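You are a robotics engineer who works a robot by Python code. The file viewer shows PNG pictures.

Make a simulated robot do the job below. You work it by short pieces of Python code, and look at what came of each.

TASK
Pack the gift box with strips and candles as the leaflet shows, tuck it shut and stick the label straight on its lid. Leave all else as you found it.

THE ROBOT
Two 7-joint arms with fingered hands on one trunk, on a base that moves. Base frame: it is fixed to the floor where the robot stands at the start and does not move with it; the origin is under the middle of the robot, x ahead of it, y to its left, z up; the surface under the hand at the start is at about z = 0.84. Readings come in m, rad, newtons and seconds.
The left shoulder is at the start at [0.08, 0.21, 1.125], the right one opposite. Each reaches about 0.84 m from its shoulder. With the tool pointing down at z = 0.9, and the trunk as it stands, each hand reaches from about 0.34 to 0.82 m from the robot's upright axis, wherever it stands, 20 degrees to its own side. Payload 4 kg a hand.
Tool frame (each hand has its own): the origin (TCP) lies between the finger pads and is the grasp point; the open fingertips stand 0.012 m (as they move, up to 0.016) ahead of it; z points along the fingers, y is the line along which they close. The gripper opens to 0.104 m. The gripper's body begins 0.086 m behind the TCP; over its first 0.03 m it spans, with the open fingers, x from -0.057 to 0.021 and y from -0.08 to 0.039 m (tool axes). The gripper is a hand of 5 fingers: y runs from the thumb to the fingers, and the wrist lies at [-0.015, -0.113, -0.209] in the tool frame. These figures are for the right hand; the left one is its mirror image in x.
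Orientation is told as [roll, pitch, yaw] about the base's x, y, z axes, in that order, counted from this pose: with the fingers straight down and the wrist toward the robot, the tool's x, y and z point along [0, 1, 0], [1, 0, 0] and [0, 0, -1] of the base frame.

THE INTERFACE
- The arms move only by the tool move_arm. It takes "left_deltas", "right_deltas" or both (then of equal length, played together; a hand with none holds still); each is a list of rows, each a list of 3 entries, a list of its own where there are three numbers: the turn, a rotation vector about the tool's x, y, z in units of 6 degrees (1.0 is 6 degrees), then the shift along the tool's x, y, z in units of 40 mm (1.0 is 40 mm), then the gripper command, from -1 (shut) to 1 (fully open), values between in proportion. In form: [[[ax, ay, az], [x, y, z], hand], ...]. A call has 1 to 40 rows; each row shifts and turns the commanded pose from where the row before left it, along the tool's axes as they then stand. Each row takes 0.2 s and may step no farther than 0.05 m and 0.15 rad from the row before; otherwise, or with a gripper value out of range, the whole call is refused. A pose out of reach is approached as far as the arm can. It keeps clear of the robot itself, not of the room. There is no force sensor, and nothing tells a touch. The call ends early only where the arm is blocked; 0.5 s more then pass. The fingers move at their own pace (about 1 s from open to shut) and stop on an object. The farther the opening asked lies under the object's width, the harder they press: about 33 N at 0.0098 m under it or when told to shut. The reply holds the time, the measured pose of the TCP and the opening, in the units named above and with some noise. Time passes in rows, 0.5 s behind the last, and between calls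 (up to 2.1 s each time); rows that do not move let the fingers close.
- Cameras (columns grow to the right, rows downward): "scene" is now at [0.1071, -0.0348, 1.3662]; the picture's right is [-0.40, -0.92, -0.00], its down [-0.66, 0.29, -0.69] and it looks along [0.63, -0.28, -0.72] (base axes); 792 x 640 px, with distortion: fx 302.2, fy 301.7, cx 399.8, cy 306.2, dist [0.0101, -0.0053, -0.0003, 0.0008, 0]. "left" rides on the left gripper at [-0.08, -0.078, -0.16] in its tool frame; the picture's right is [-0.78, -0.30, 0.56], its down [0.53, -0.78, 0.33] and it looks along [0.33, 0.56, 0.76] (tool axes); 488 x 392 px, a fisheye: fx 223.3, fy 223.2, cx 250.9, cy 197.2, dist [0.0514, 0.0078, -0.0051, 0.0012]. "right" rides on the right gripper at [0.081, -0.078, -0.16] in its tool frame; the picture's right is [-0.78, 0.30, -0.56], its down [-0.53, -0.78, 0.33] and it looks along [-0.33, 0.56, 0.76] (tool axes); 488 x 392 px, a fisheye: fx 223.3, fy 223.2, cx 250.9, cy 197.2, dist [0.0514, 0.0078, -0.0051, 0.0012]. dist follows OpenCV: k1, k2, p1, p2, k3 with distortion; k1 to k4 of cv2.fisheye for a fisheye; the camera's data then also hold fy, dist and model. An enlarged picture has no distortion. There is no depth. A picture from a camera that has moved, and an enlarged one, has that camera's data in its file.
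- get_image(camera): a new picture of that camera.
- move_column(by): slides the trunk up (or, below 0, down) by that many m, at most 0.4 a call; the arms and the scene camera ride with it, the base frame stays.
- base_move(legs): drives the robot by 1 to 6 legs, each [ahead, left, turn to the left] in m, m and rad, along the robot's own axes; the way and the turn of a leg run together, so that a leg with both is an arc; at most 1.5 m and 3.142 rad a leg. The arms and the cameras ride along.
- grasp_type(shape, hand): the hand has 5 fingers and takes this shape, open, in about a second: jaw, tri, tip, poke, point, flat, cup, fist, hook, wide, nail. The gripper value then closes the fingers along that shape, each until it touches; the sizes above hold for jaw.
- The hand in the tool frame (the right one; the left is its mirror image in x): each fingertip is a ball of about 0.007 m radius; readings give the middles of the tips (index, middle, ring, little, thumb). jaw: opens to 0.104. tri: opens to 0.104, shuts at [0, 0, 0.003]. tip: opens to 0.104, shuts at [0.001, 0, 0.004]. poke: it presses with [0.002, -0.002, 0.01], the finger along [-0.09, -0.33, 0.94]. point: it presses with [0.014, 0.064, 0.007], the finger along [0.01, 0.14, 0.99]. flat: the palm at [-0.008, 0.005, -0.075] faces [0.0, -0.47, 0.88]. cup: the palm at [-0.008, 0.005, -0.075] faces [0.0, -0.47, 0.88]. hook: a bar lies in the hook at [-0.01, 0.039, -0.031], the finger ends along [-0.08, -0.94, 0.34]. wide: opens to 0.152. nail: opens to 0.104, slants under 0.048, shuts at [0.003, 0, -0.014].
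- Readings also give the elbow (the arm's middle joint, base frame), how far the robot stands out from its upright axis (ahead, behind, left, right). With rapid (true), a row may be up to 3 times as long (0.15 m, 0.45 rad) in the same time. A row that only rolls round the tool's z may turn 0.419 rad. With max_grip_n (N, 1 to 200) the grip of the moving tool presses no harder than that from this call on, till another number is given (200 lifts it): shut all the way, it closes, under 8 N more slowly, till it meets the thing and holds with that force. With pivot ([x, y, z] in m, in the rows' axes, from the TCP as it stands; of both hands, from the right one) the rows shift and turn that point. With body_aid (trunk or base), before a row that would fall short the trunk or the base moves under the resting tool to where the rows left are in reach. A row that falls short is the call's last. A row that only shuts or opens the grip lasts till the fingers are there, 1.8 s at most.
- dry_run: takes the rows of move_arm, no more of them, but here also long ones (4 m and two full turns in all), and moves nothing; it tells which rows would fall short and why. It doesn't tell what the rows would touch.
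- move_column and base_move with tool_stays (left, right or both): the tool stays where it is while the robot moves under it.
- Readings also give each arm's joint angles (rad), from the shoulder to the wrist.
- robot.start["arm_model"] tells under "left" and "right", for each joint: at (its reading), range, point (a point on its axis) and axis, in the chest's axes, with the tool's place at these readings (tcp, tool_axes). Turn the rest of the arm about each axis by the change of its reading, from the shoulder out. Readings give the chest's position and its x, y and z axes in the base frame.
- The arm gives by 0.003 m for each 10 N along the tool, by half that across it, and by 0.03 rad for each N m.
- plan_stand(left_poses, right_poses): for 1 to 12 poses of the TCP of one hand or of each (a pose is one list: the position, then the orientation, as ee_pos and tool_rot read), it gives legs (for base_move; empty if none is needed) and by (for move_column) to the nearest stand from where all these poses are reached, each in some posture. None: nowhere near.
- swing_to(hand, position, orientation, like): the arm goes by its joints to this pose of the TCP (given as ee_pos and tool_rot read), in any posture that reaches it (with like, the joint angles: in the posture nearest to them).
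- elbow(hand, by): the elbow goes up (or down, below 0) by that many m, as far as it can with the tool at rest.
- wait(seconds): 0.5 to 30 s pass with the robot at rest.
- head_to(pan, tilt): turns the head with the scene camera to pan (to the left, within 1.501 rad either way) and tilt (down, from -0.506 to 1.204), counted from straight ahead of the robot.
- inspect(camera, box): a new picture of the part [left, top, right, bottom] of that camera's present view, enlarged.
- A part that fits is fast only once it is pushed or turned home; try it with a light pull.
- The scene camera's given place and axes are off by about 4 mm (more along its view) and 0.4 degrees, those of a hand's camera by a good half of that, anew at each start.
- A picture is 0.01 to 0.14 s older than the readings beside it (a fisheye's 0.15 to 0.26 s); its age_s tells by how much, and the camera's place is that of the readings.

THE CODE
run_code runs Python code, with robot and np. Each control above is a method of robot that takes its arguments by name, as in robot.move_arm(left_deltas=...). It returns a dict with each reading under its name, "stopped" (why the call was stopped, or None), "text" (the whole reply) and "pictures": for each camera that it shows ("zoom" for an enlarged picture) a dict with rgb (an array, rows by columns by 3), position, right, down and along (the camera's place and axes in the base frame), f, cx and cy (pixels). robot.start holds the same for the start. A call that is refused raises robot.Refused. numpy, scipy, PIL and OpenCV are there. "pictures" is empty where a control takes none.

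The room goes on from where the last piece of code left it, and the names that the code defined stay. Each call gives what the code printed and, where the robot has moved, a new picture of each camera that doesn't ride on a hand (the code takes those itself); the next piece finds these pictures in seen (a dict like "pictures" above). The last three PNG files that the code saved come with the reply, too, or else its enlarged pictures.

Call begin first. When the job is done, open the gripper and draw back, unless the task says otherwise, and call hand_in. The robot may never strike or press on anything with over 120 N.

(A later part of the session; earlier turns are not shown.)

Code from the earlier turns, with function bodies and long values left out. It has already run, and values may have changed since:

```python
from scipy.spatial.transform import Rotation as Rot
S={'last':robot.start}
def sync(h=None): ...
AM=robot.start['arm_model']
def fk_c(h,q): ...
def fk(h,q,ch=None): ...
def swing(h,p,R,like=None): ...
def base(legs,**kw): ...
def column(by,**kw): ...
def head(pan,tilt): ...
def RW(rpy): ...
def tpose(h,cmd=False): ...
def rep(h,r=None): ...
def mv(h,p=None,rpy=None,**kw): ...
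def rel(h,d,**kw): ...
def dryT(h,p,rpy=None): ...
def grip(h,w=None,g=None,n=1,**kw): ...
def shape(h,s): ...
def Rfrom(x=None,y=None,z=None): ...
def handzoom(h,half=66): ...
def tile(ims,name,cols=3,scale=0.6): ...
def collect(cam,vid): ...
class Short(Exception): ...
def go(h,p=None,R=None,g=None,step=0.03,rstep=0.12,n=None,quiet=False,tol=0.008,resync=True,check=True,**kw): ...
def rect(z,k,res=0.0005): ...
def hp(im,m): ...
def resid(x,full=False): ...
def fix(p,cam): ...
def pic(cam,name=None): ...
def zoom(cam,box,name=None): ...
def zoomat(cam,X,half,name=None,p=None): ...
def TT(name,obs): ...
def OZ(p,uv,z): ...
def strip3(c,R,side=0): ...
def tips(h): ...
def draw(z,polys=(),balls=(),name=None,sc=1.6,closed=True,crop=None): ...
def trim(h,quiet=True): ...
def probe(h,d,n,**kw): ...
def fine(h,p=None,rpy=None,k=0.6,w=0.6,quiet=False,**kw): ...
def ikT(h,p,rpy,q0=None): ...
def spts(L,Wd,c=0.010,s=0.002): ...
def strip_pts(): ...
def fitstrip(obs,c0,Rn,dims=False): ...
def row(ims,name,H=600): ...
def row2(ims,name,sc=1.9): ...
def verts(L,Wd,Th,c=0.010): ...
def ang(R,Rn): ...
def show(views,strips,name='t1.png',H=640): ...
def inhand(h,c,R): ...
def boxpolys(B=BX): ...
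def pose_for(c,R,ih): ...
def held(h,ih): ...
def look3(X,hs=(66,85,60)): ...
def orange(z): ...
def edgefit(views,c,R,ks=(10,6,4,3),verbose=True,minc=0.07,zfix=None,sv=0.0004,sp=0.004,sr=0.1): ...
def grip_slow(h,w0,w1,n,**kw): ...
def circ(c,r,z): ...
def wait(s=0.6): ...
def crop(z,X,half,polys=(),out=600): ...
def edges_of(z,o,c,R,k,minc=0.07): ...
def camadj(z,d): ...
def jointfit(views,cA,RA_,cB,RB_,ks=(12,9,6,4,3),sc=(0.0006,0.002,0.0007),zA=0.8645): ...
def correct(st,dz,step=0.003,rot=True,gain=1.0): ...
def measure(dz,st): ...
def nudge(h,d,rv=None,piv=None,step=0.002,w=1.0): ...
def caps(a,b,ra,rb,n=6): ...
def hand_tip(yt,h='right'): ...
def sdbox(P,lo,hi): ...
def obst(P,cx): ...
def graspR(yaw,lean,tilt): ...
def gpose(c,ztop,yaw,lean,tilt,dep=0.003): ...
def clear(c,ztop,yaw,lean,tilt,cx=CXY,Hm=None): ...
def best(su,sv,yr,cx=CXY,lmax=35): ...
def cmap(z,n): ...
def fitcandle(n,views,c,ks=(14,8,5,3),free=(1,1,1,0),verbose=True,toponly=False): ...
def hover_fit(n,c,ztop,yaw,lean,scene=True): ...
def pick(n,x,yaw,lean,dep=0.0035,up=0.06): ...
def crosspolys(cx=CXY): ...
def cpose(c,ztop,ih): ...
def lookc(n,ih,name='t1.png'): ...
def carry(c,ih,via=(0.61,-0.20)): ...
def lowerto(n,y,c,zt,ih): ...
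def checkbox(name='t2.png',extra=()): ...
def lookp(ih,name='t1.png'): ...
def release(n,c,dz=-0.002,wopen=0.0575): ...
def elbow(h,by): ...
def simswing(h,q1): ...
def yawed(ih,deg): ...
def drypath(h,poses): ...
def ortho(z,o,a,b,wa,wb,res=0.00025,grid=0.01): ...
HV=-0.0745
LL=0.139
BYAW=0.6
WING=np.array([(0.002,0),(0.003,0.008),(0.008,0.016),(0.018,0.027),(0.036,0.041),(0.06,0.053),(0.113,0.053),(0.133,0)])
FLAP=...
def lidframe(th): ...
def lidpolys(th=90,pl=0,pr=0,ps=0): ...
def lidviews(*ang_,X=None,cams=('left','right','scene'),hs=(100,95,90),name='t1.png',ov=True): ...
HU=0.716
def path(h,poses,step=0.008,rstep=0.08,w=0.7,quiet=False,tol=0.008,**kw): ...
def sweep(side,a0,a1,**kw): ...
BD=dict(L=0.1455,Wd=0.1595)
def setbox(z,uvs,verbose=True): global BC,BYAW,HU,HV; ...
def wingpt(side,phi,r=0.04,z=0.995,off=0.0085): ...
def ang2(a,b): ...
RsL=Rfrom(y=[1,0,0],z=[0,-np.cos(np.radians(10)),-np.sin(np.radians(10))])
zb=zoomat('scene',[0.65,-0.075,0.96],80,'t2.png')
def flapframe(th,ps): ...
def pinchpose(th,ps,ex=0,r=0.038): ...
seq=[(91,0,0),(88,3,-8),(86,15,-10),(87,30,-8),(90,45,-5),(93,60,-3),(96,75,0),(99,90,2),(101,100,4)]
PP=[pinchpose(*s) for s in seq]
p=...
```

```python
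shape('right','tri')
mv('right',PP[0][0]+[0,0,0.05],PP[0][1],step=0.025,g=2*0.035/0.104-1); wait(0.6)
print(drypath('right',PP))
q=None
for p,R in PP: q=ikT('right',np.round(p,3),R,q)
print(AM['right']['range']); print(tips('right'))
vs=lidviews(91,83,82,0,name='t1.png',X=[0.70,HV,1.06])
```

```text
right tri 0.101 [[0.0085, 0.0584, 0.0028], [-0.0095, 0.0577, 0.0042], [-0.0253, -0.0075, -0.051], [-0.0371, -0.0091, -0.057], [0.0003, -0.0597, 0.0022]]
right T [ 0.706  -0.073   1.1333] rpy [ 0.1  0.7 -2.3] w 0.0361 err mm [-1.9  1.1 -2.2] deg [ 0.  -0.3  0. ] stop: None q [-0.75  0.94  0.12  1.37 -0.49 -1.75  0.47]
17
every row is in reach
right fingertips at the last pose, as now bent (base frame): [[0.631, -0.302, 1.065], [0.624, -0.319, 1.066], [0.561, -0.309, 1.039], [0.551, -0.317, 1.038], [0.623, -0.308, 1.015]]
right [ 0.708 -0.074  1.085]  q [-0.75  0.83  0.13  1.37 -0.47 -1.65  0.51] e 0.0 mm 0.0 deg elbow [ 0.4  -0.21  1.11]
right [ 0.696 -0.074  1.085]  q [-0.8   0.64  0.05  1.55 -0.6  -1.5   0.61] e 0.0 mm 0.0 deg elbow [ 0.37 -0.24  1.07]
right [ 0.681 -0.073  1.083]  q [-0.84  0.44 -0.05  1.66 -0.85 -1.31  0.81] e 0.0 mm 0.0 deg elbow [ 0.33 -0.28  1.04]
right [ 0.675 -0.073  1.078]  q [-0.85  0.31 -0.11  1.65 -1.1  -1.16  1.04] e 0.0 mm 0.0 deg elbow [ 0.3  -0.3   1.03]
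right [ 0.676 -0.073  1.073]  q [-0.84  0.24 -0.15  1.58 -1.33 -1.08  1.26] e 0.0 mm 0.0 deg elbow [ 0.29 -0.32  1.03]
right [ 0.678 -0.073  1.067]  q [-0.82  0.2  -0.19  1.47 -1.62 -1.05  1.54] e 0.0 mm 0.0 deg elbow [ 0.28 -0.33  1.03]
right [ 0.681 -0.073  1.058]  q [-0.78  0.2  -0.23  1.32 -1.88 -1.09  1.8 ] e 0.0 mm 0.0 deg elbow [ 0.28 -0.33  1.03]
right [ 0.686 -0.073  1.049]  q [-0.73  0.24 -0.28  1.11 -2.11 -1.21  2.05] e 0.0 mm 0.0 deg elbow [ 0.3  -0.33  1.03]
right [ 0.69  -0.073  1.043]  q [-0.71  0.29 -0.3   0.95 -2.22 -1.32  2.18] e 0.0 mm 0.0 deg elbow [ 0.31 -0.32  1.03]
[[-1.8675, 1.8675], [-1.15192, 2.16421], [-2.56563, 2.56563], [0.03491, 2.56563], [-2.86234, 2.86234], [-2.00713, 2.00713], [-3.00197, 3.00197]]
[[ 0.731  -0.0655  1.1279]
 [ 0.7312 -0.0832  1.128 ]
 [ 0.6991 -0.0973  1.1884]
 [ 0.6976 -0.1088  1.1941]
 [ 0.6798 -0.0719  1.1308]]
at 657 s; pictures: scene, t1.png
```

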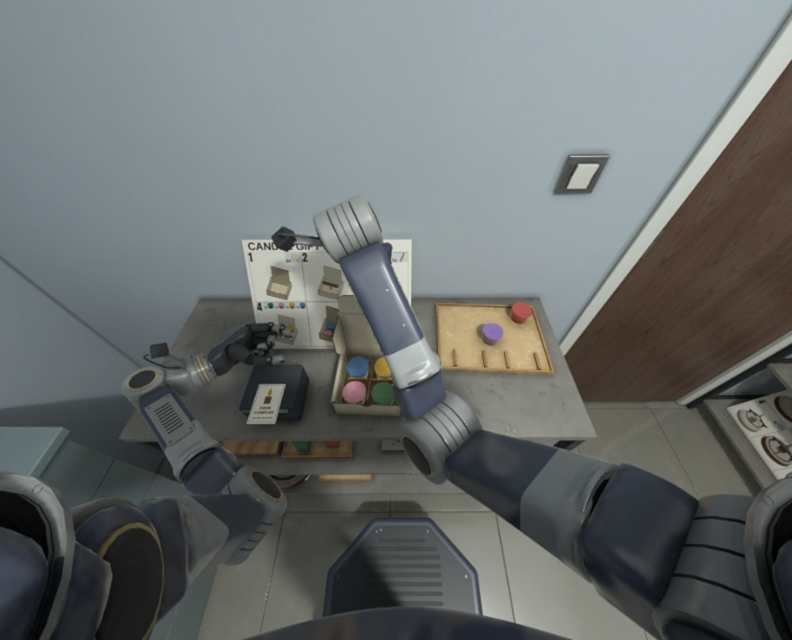

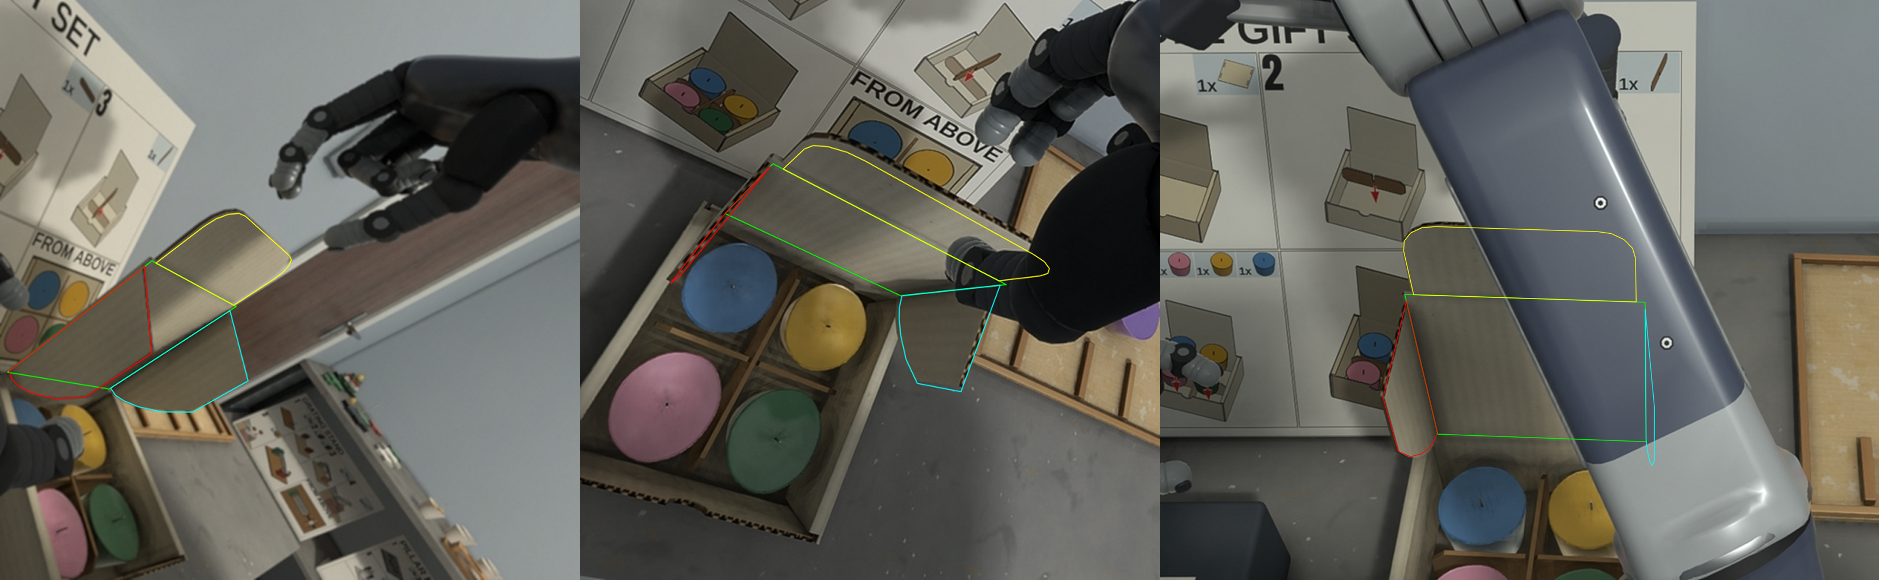

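```python
fine('right',PP[0][0]+[0.0015,0,0],PP[0][1],step=0.008)
grip_slow('right',0.035,0.008,6)
grip('right',g=-1,max_grip_n=12,n=2); wait(0.6)
print(tips('right'))
vs=lidviews(91,83,82,0,name='t1.png',X=[0.70,HV,1.04])
```

```text
right T [ 0.7082 -0.0745  1.0867] rpy [-0.2  0.9 -2.3] w 0.0361 err mm [-1.1 -0.4  1.2] deg [-0.2 -0.1 -0. ] stop: None q [-0.75  0.84  0.12  1.36 -0.48 -1.66  0.51]
right T [ 0.7085 -0.0744  1.0867] rpy [-0.2  0.9 -2.3] w 0.0072 err mm [-0.9 -0.3  1.2] deg [-0.2 -0.1 -0. ] stop: None q [-0.75  0.84  0.12  1.36 -0.48 -1.65  0.51]
[[ 0.7181 -0.0672  1.084 ]
 [ 0.7173 -0.0833  1.0845]
 [ 0.7032 -0.0992  1.1519]
 [ 0.7033 -0.1113  1.1575]
 [ 0.7045 -0.0733  1.0851]]
at 665 s; pictures: scene, t1.png
```

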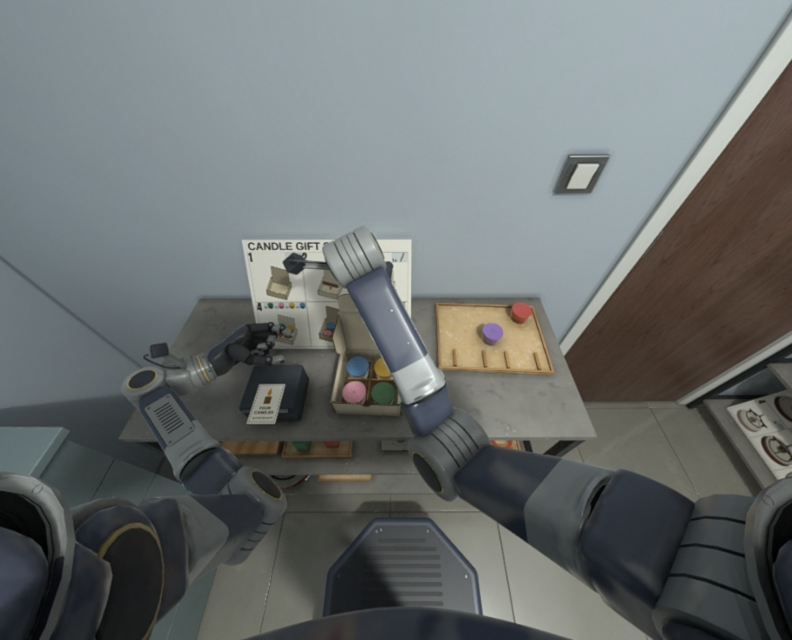

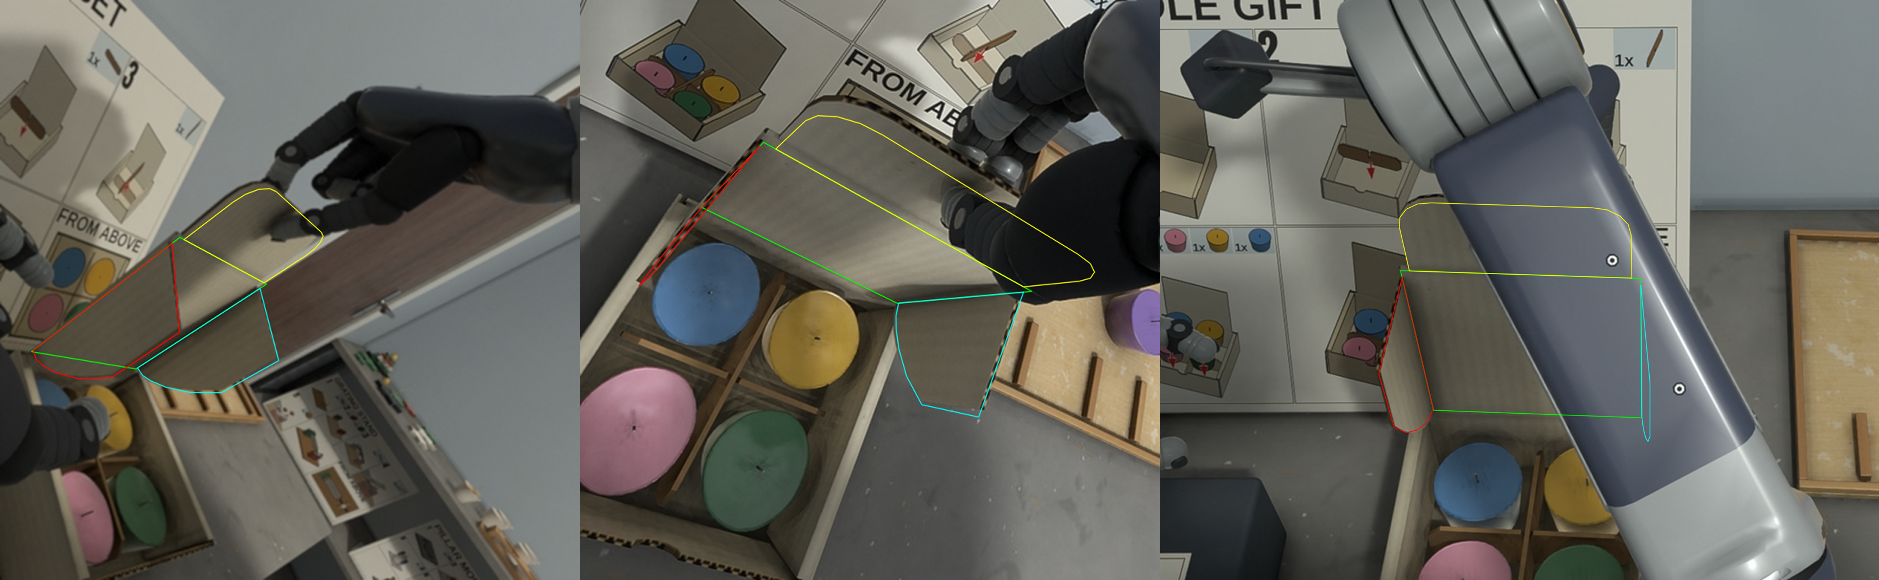

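```python
PP=[pinchpose(*s,r=0.0395) for s in seq]
PP=[(p+[0.0015,0,0],R) for p,R in PP]
path('right',PP[1:4],step=0.004,rstep=0.05)
vs=lidviews(87,83,82,30,name='t1.png',X=[0.69,HV,1.02])
```

```text
right T [ 0.6743 -0.0722  1.0816] rpy [ -0.2 -41.2  -1.9] w 0.0076 err mm [-1.2  0.5  1.9] deg [-0.1 -0.2  0.3] stop: None q [-0.85  0.32 -0.13  1.65 -1.1  -1.17  1.03]
at 669 s; pictures: scene, t1.png
```

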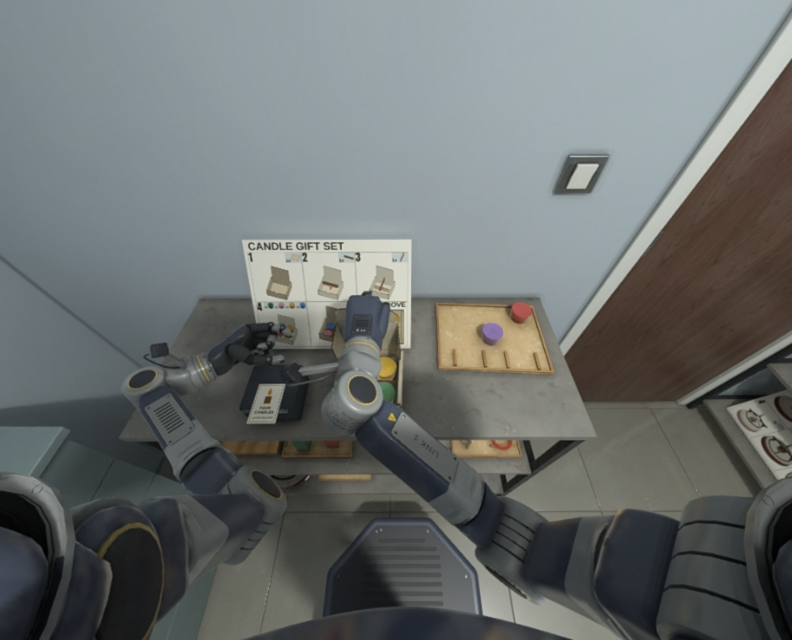

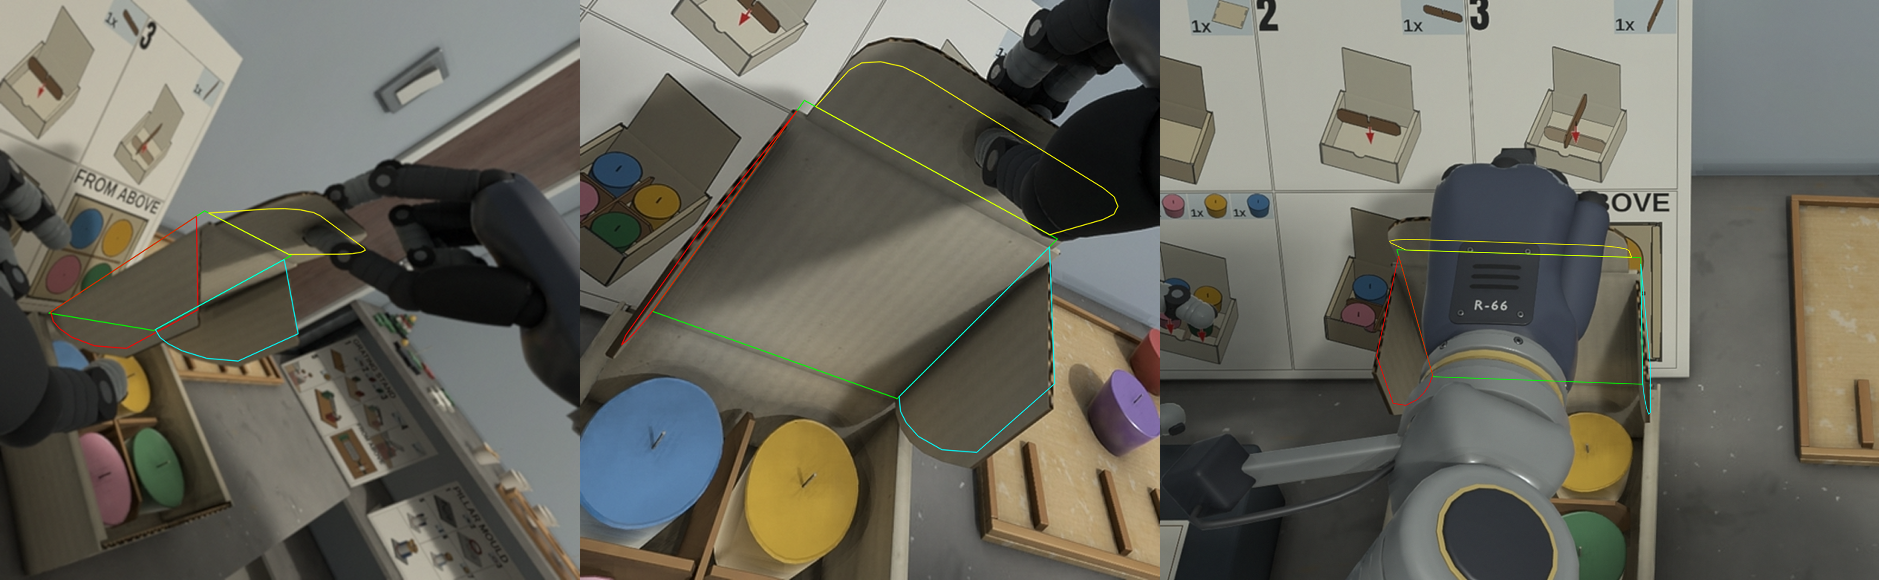

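```python
print(tips('right'))
for th,ps in [(83,10)]:
    c,d,m,v=flapframe(th,ps); print(c,c+0.04*d)
    row([draw(z,lidpolys(th,83,82,ps)) for z in vs],'t1.png',700)
```

```text
[[ 0.6839 -0.0642  1.0861]
 [ 0.6821 -0.0816  1.0853]
 [ 0.6267 -0.0957  1.1271]
 [ 0.6229 -0.1077  1.1316]
 [ 0.6725 -0.0712  1.0777]]
[ 0.6878 -0.0733  1.0435] [ 0.6761 -0.0728  1.0817]
at 669 s; pictures: t1.png
```

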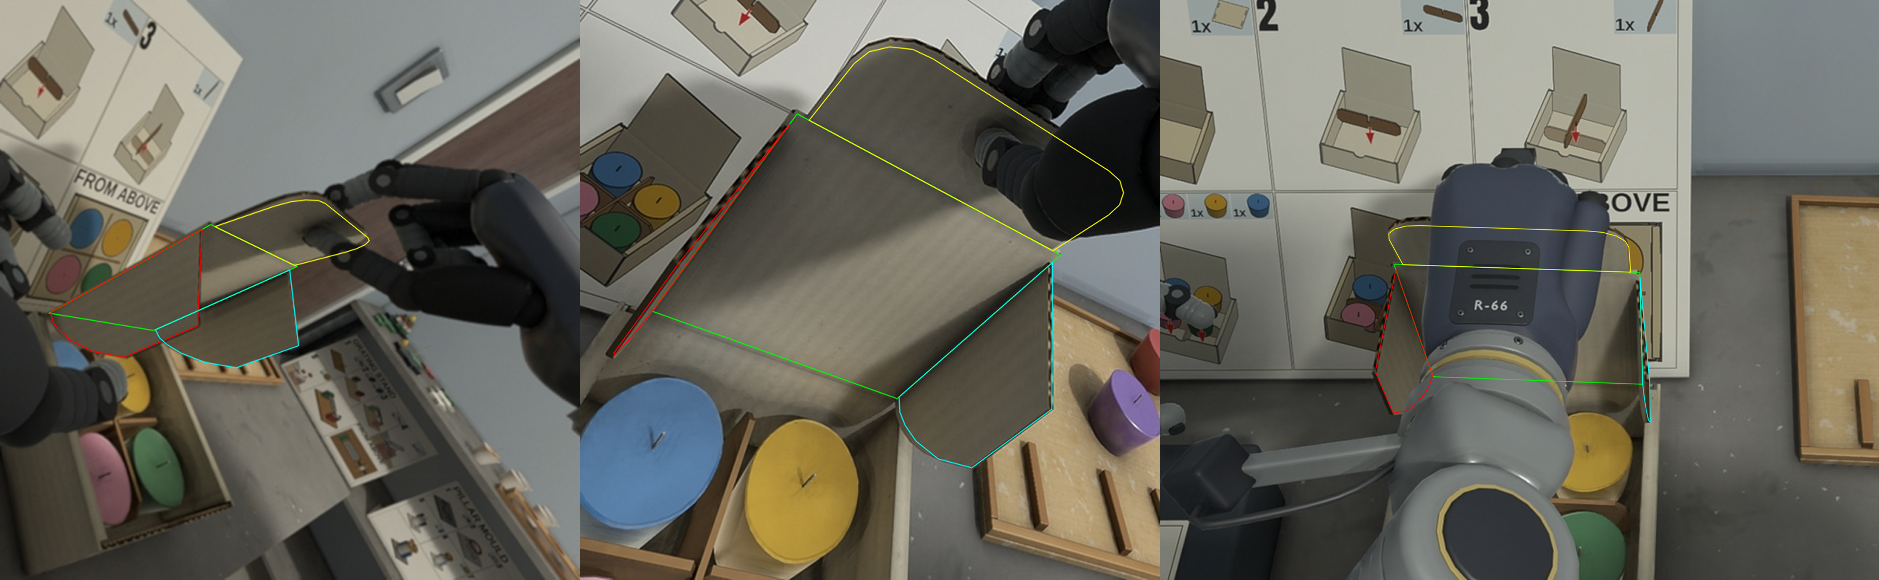

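```python
def pinchpose(th,ps,ex=0,r=0.0395):
    c,d,m,v=flapframe(th,ps); R=graspR(BYAW,0,th-ps-90+ex)
    return c+r*d-0.0015*m-R@[0,0.0026,0.0023],R
p,R=pinchpose(87,40,0); print(p, tpose('right',True)[0])
fine('right',p,R,k=0.8,step=0.002,rstep=0.03)
print(tips('right'))
vs=lidviews(87,83,82,40,name='t1.png',X=[0.69,HV,1.02])
```

```text
[ 0.6682 -0.0725  1.0741] [ 0.6755 -0.0727  1.0797]
right T [ 0.6665 -0.0717  1.0789] rpy [  0.3 -43.5  -2.8] w 0.0064 err mm [-1.7  0.8  4.8] deg [ 0.2 -0.5 -0.2] stop: None q [-0.86  0.29 -0.15  1.64 -1.17 -1.17  1.11]
[[ 0.6779 -0.0649  1.0836]
 [ 0.6766 -0.0815  1.0846]
 [ 0.6168 -0.095   1.1223]
 [ 0.6128 -0.107   1.1267]
 [ 0.6657 -0.0709  1.0764]]
at 671 s; pictures: scene, t1.png
```

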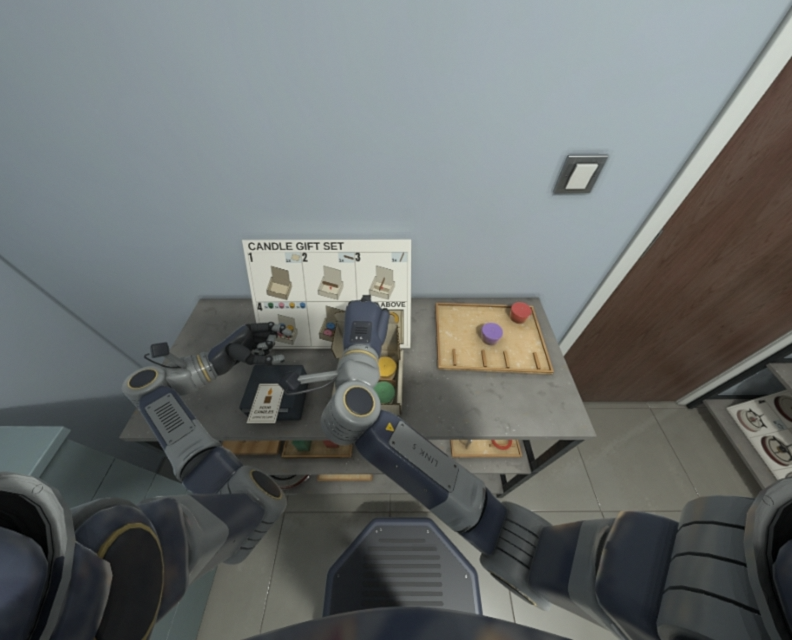

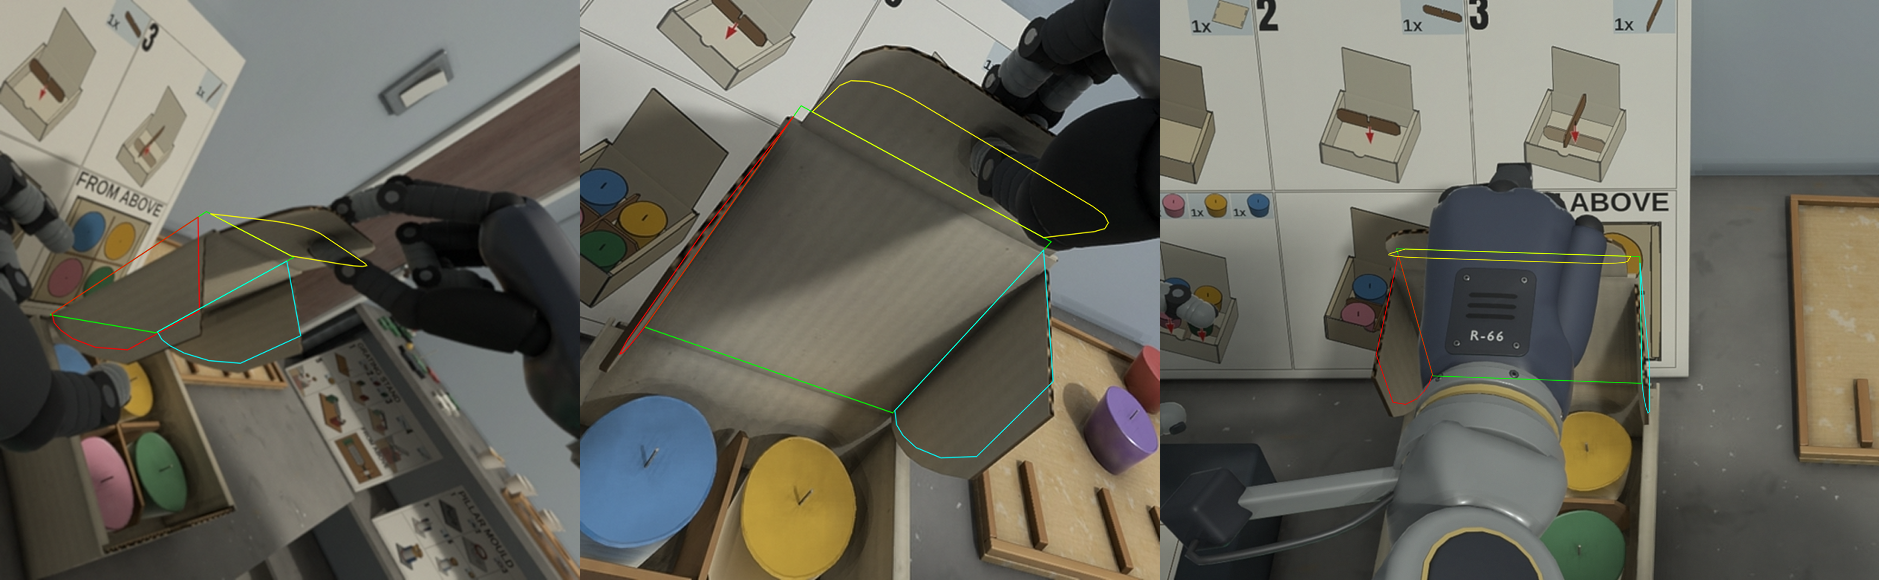

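```python
row([draw(z,lidpolys(81,83,82,15)) for z in vs],'t2.png',700)
nudge('right',[0.001,0,-0.004],step=0.001)
print(tips('right'))
vs=lidviews(85,83,82,35,name='t1.png',X=[0.69,HV,1.02])
```

```text
right T [ 0.6701 -0.0722  1.0792] rpy [  0.5 -43.8  -2.8] w 0.0063 err mm [0.9 0.3 9.1] deg [ 0.3 -0.8 -0.1] stop: None q [-0.86  0.28 -0.15  1.63 -1.18 -1.16  1.12]
Traceback (most recent call last):
  File "code125", line 2, in <module>
    nudge('right',[0.001,0,-0.004],step=0.001)
    ~~~~~^^^^^^^^^^^^^^^^^^^^^^^^^^^^^^^^^^^^^
  File "code67", line 5, in nudge
    return fine(h,piv+dR@(p-piv)+np.array(d),dR@Rt,k=0,step=step,rstep=0.02,w=w)
  File "code33", line 7, in fine
    r=go(h,P,R,resync=False,quiet=True,**kw)
  File "code23", line 21, in go
    sync(h); raise Short(str(r['stopped'])+' | '+'\n'.join(l for l in r['text'].split('\n') if not l.startswith(('left_','right_','chest','head','stands','robot x','trunk'))))
             ^^^^^^^^^^^^^^^^^^^^^^^^^^^^^^^^^^^^^^^^^^^^^^^^^^^^^^^^^^^^^^^^^^^^^^^^^^^^^^^^^^^^^^^^^^^^^^^^^^^^^^^^^^^^^^^^^^^^^^^^^^^^^^^^^^^^^^^^^^^^^^^^^^^^^^^^^^^^^^^^^^
Short: None | clock: 672.2
right joints allow a turn about the tool's z of: [2.269, -4.887]
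at 672 s; pictures: scene, t2.png
```

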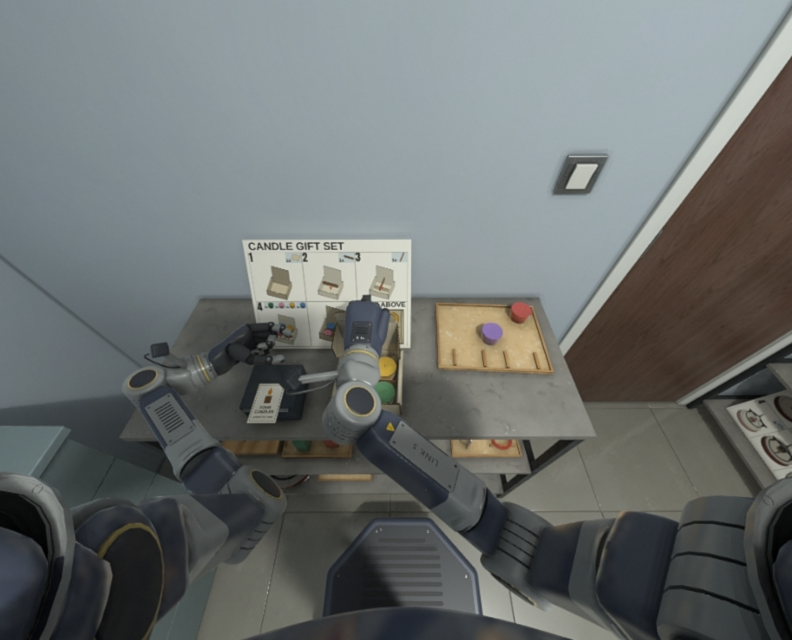

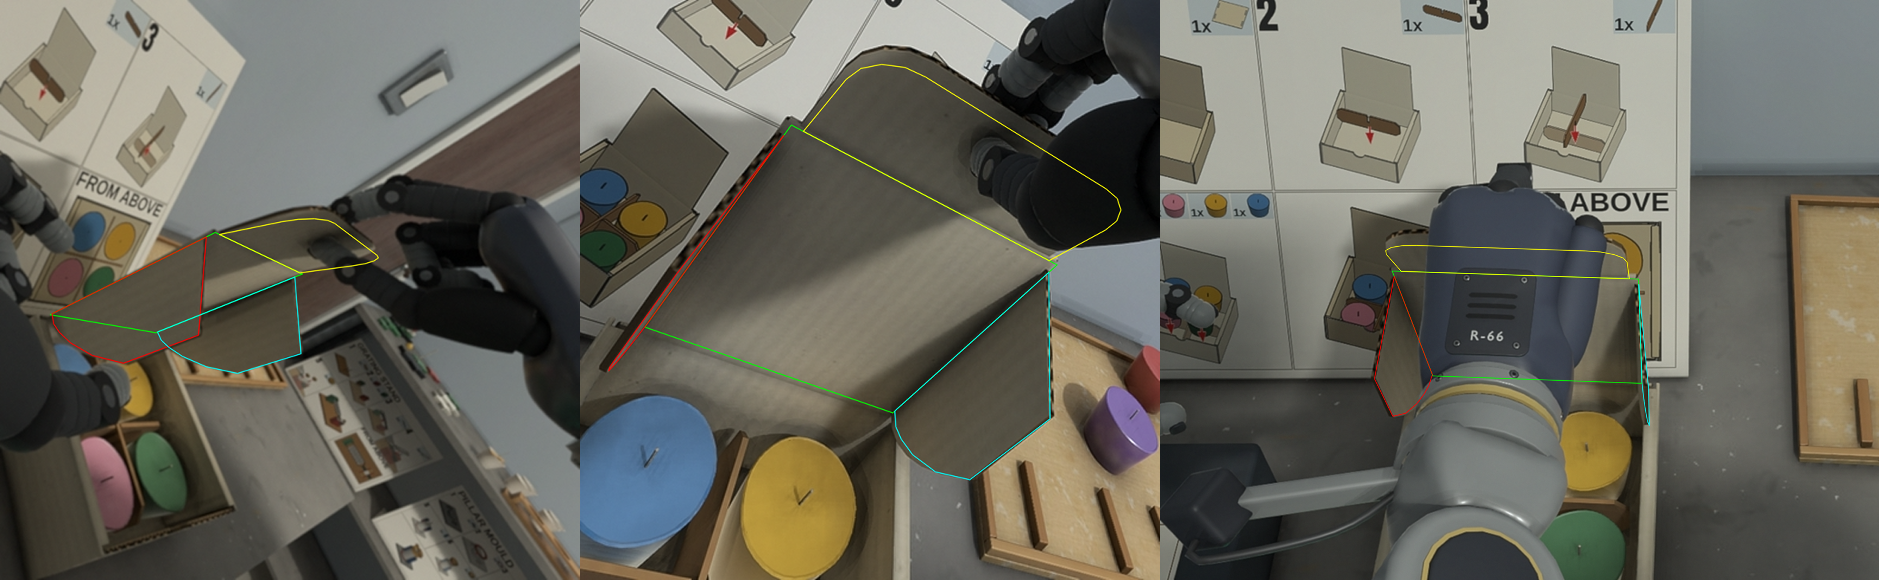

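```python
r=wait(0.5); rep('right'); print(tips('right'))
p,R=tpose('right',True)
try:
    fine('right',p+[0.0,0,0.003],R,k=0,step=0.001)
except Short as e: print('short',e)
print(tips('right'))
vs=lidviews(81,83,82,8,name='t1.png',X=[0.69,HV,1.02])
```

```text
right T [ 0.67   -0.0722  1.0791] rpy [  0.3 -43.7  -2.8] w 0.0063 err mm [-0.1 -0.  -0.1] deg [-0.1  0.1 -0.1] stop: None q [-0.86  0.28 -0.15  1.63 -1.18 -1.16  1.12]
[[ 0.68   -0.0655  1.083 ]
 [ 0.6794 -0.0802  1.0839]
 [ 0.6202 -0.0956  1.1223]
 [ 0.6161 -0.1075  1.1266]
 [ 0.6693 -0.0714  1.0766]]
right T [ 0.6704 -0.0723  1.0795] rpy [  0.3 -43.5  -2.6] w 0.007 err mm [ 0.4 -0.1 -2.7] deg [-0.1  0.2  0.1] stop: None q [-0.86  0.29 -0.15  1.64 -1.17 -1.16  1.11]
[[ 0.6797 -0.0659  1.0846]
 [ 0.6791 -0.0813  1.0837]
 [ 0.6208 -0.0957  1.1229]
 [ 0.6168 -0.1076  1.1272]
 [ 0.6695 -0.0713  1.0773]]
at 674 s; pictures: scene, t1.png
```

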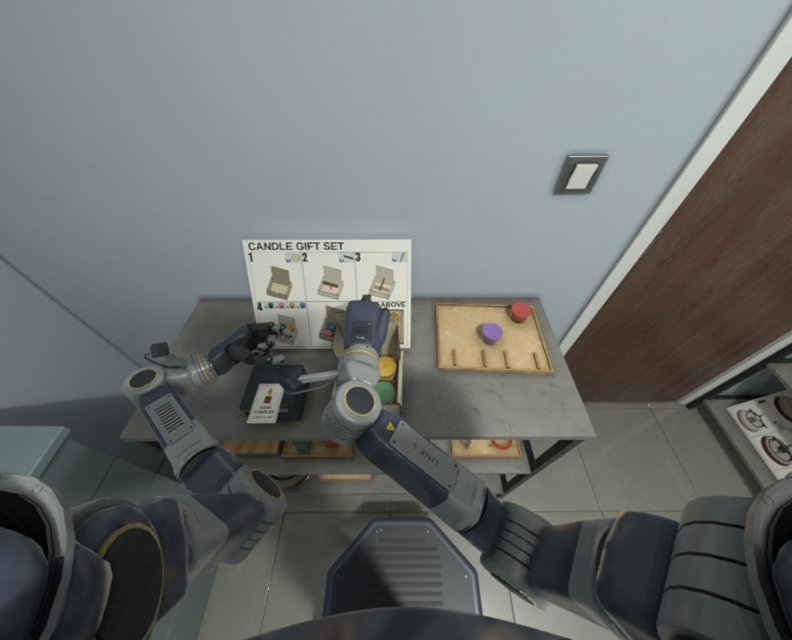

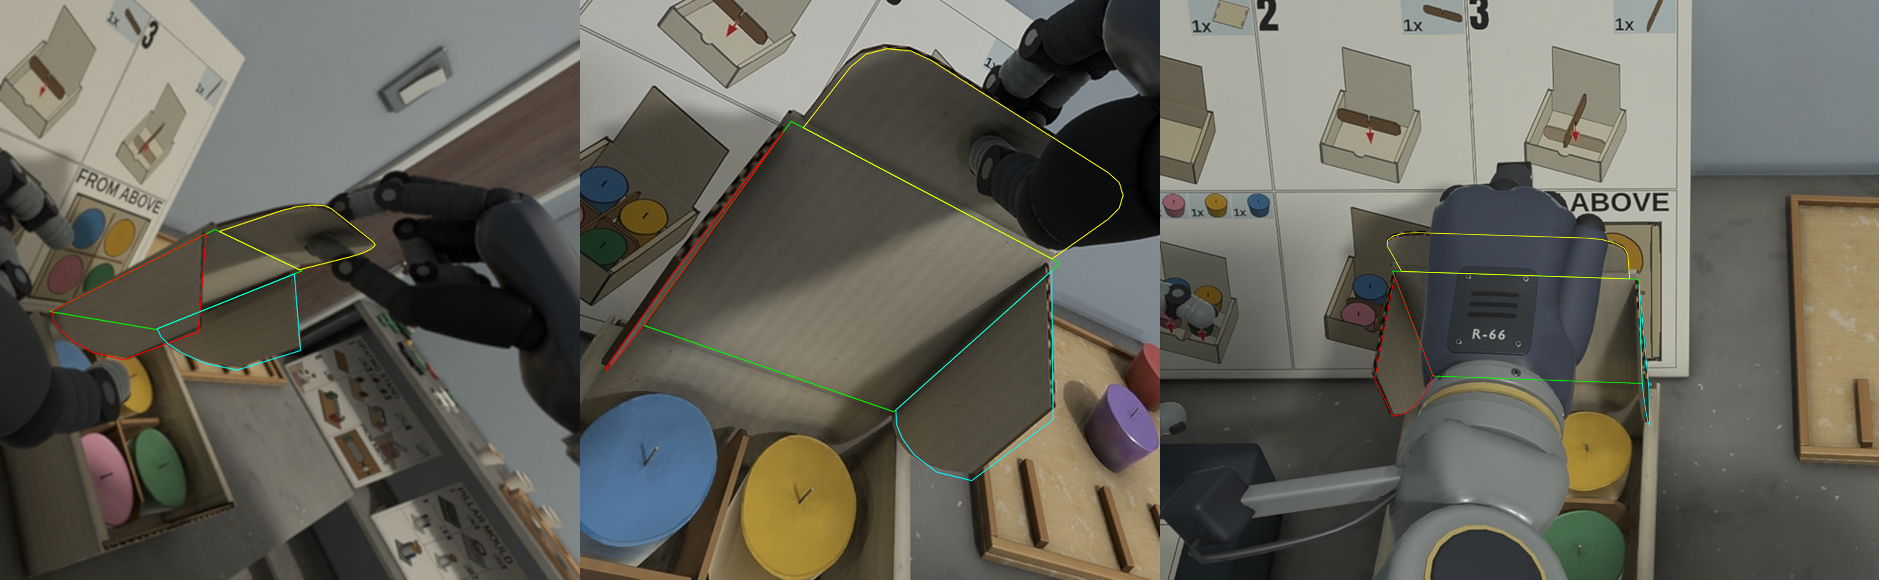

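```python
z0=tpose('right')[0][2]
for i in range(5):
    sync('right'); p,R=tpose('right',True)
    fine('right',p+[0.0,0,0.002],R,k=0,step=0.001,quiet=True)
    pm=tpose('right')[0]; print(i,np.round(pm,4),np.round(tips('right')[[0,1,4]].mean(0),4),S['last']['right_gripper_width'],np.round(S['last']['right_joint angles'],3))
    if pm[2]-z0>0.0018: break
vs=lidviews(82,83,82,8,name='t1.png',X=[0.69,HV,1.02])
```

```text
0 [ 0.6682 -0.0727  1.0788] [ 0.6739 -0.0731  1.0809] 0.007 [-0.857  0.288 -0.148  1.639 -1.166 -1.164  1.101]
1 [ 0.6688 -0.0727  1.0792] [ 0.6739 -0.0729  1.0809] 0.0069 [-0.857  0.29  -0.148  1.641 -1.162 -1.164  1.098]
2 [ 0.669  -0.0714  1.0796] [ 0.6739 -0.0719  1.0813] 0.0066 [-0.857  0.293 -0.147  1.641 -1.159 -1.166  1.093]
3 [ 0.6704 -0.0716  1.0812] [ 0.6753 -0.0722  1.0828] 0.0058 [-0.857  0.295 -0.147  1.644 -1.154 -1.169  1.086]
4 [ 0.6713 -0.073   1.0814] [ 0.6761 -0.0736  1.0828] 0.0056 [-0.855  0.297 -0.145  1.646 -1.15  -1.173  1.079]
at 680 s; pictures: scene, t1.png
```

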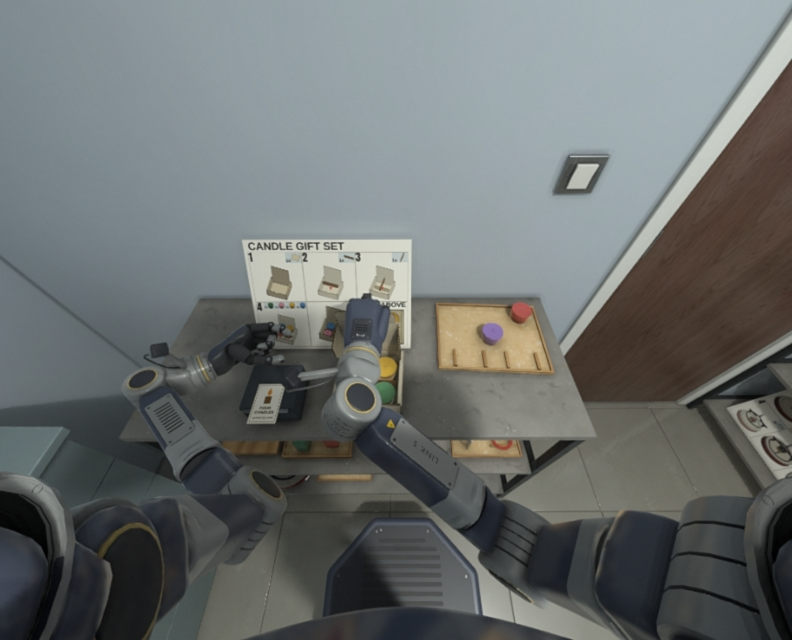

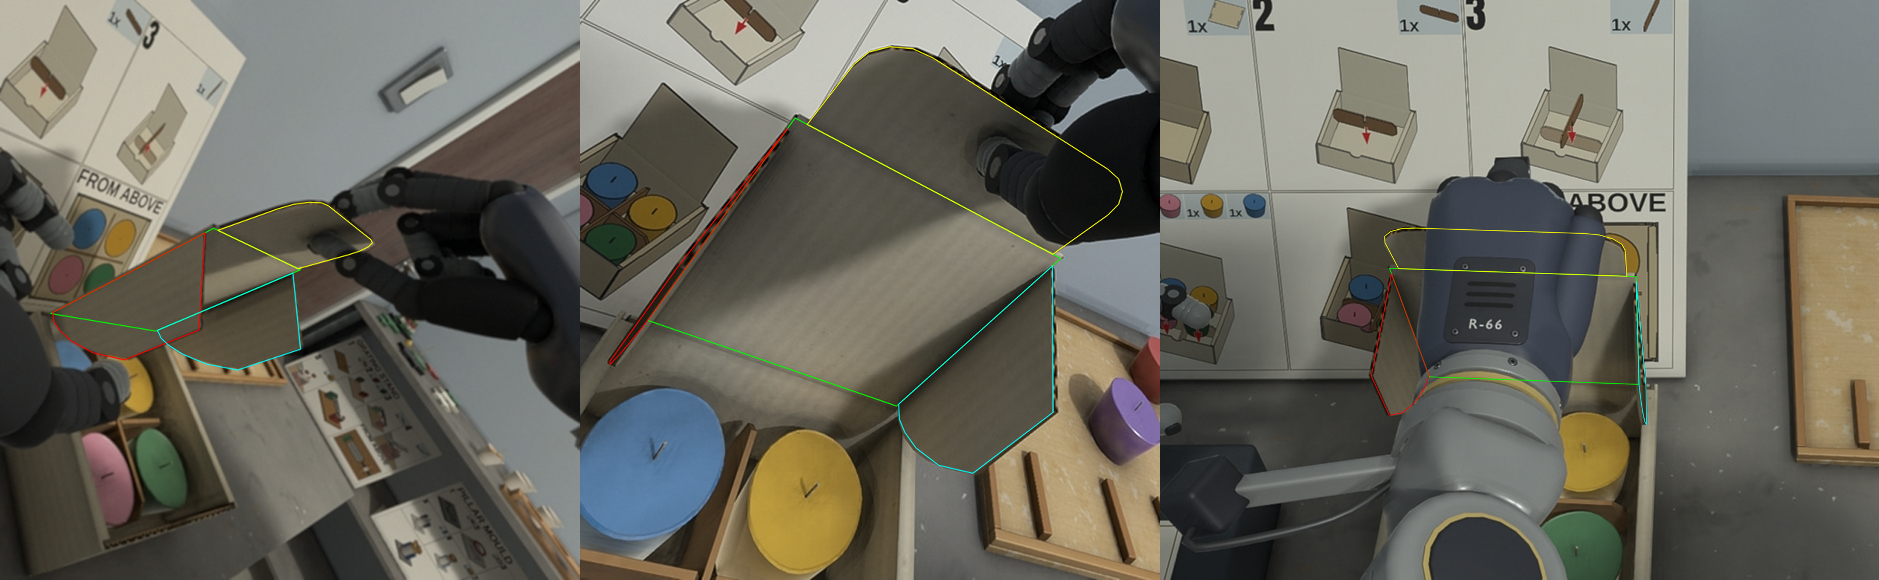

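```python
sync('right')
grip('right',g=-1,max_grip_n=30,n=3); wait(0.6)
print(tips('right'))
pc=tips('right')[[0,1,4,4]].mean(0)
nudge('right',[0.0,0,-0.003],rv=Rot.from_euler('z',BYAW,degrees=True).apply([0,-10,0]),piv=pc,step=0.001)
print(tips('right'))
vs=lidviews(84,83,82,25,name='t1.png',X=[0.69,HV,1.02])
```

```text
right T [ 0.6703 -0.0732  1.0809] rpy [ -0.  -42.8  -2.6] w 0.0044 err mm [-1.  -0.2 -0.5] deg [0.  0.1 0. ] stop: None q [-0.86  0.3  -0.14  1.65 -1.15 -1.17  1.08]
[[ 0.6785 -0.0663  1.0847]
 [ 0.6773 -0.0806  1.0841]
 [ 0.6212 -0.096   1.1251]
 [ 0.6172 -0.1079  1.1295]
 [ 0.6682 -0.0718  1.0776]]
right T [ 0.6713 -0.0714  1.0776] rpy [  0.1 -52.8  -2.3] w 0.0046 err mm [-0.   1.6 -0.5] deg [0.  0.1 0.4] stop: None q [-0.84  0.23 -0.19  1.57 -1.41 -1.09  1.32]
[[ 0.6791 -0.0633  1.0829]
 [ 0.6784 -0.0819  1.0827]
 [ 0.6154 -0.0946  1.1126]
 [ 0.6107 -0.1066  1.1164]
 [ 0.67   -0.0709  1.0748]]
at 685 s; pictures: scene, t1.png
```

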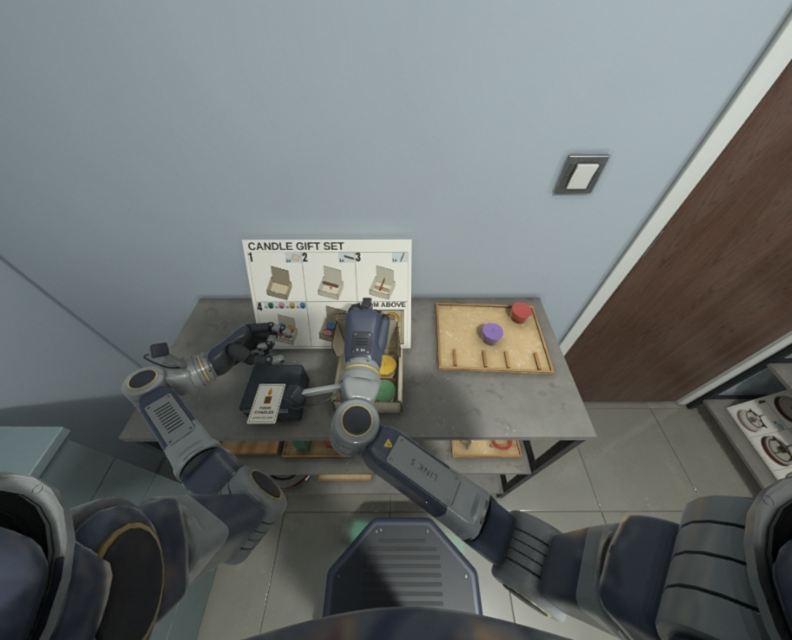

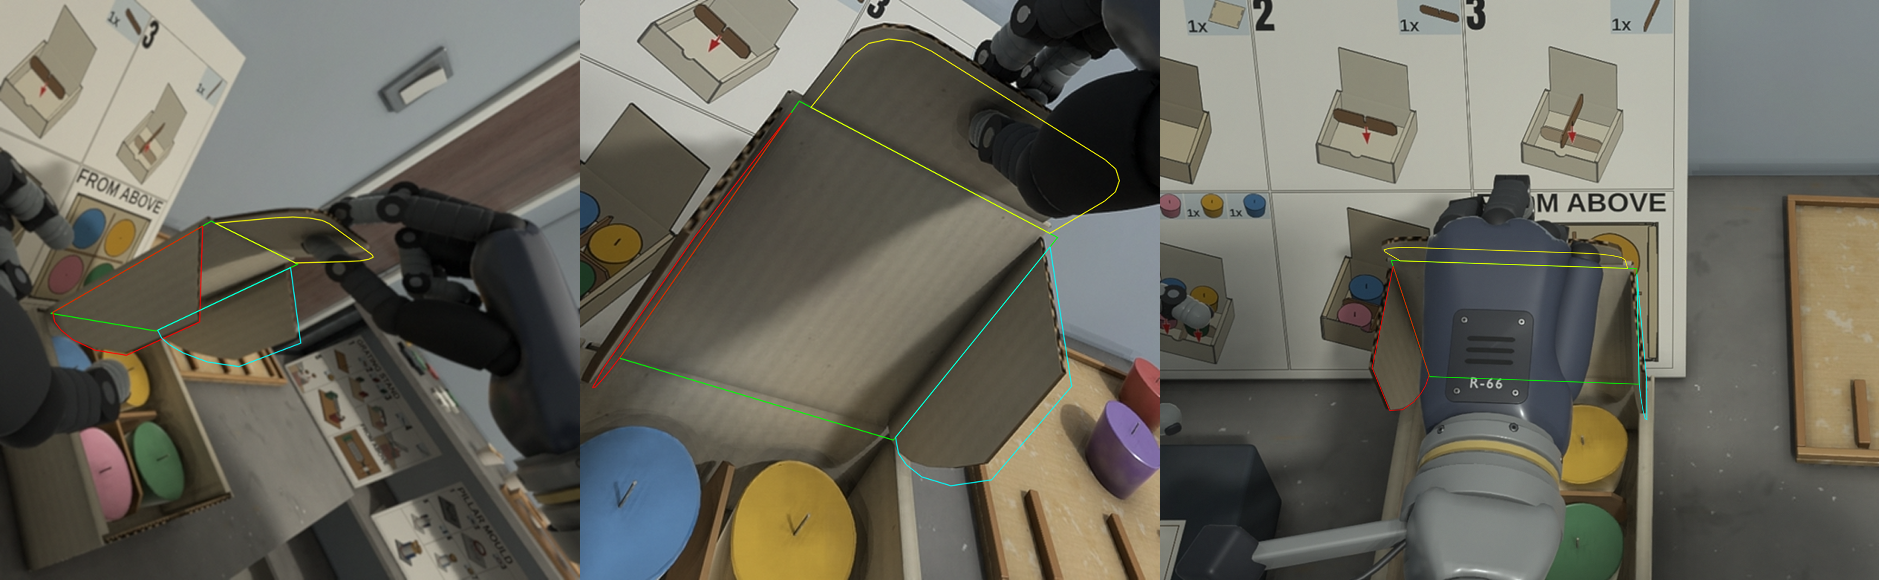

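```python
HU+=0.003
def pinchpose(th,ps,ex=0,r=0.0385):
    c,d,m,v=flapframe(th,ps); R=graspR(BYAW,0,th-ps-90+ex)
    return c+r*d-0.0015*m-R@[0,0.0026,0.0015],R
print(tpose('right',True)[0],pinchpose(84,22,-25)[0])
path('right',[pinchpose(87,38,-15),pinchpose(91,55,-8)],step=0.002,rstep=0.03)
print(tips('right'))
vs=lidviews(91,83,82,55,name='t1.png',X=[0.69,HV,1.02])
z=zoom('scene',[300,440,500,600],'t2.png')
```

```text
[ 0.6713 -0.073   1.0781] [ 0.6737 -0.0726  1.0773]
right T [ 0.674  -0.0722  1.0688] rpy [  0.1 -62.3  -2.1] w 0.0036 err mm [-3.3  0.5  2.1] deg [ 0.  -0.3  0.3] stop: None q [-0.81  0.2  -0.22  1.44 -1.68 -1.06  1.59]
[[ 0.681  -0.0636  1.0749]
 [ 0.6795 -0.0814  1.0744]
 [ 0.6132 -0.0954  1.0943]
 [ 0.608  -0.1073  1.0974]
 [ 0.6729 -0.071   1.0649]]
at 687 s; pictures: scene, t1.png, t2.png
```

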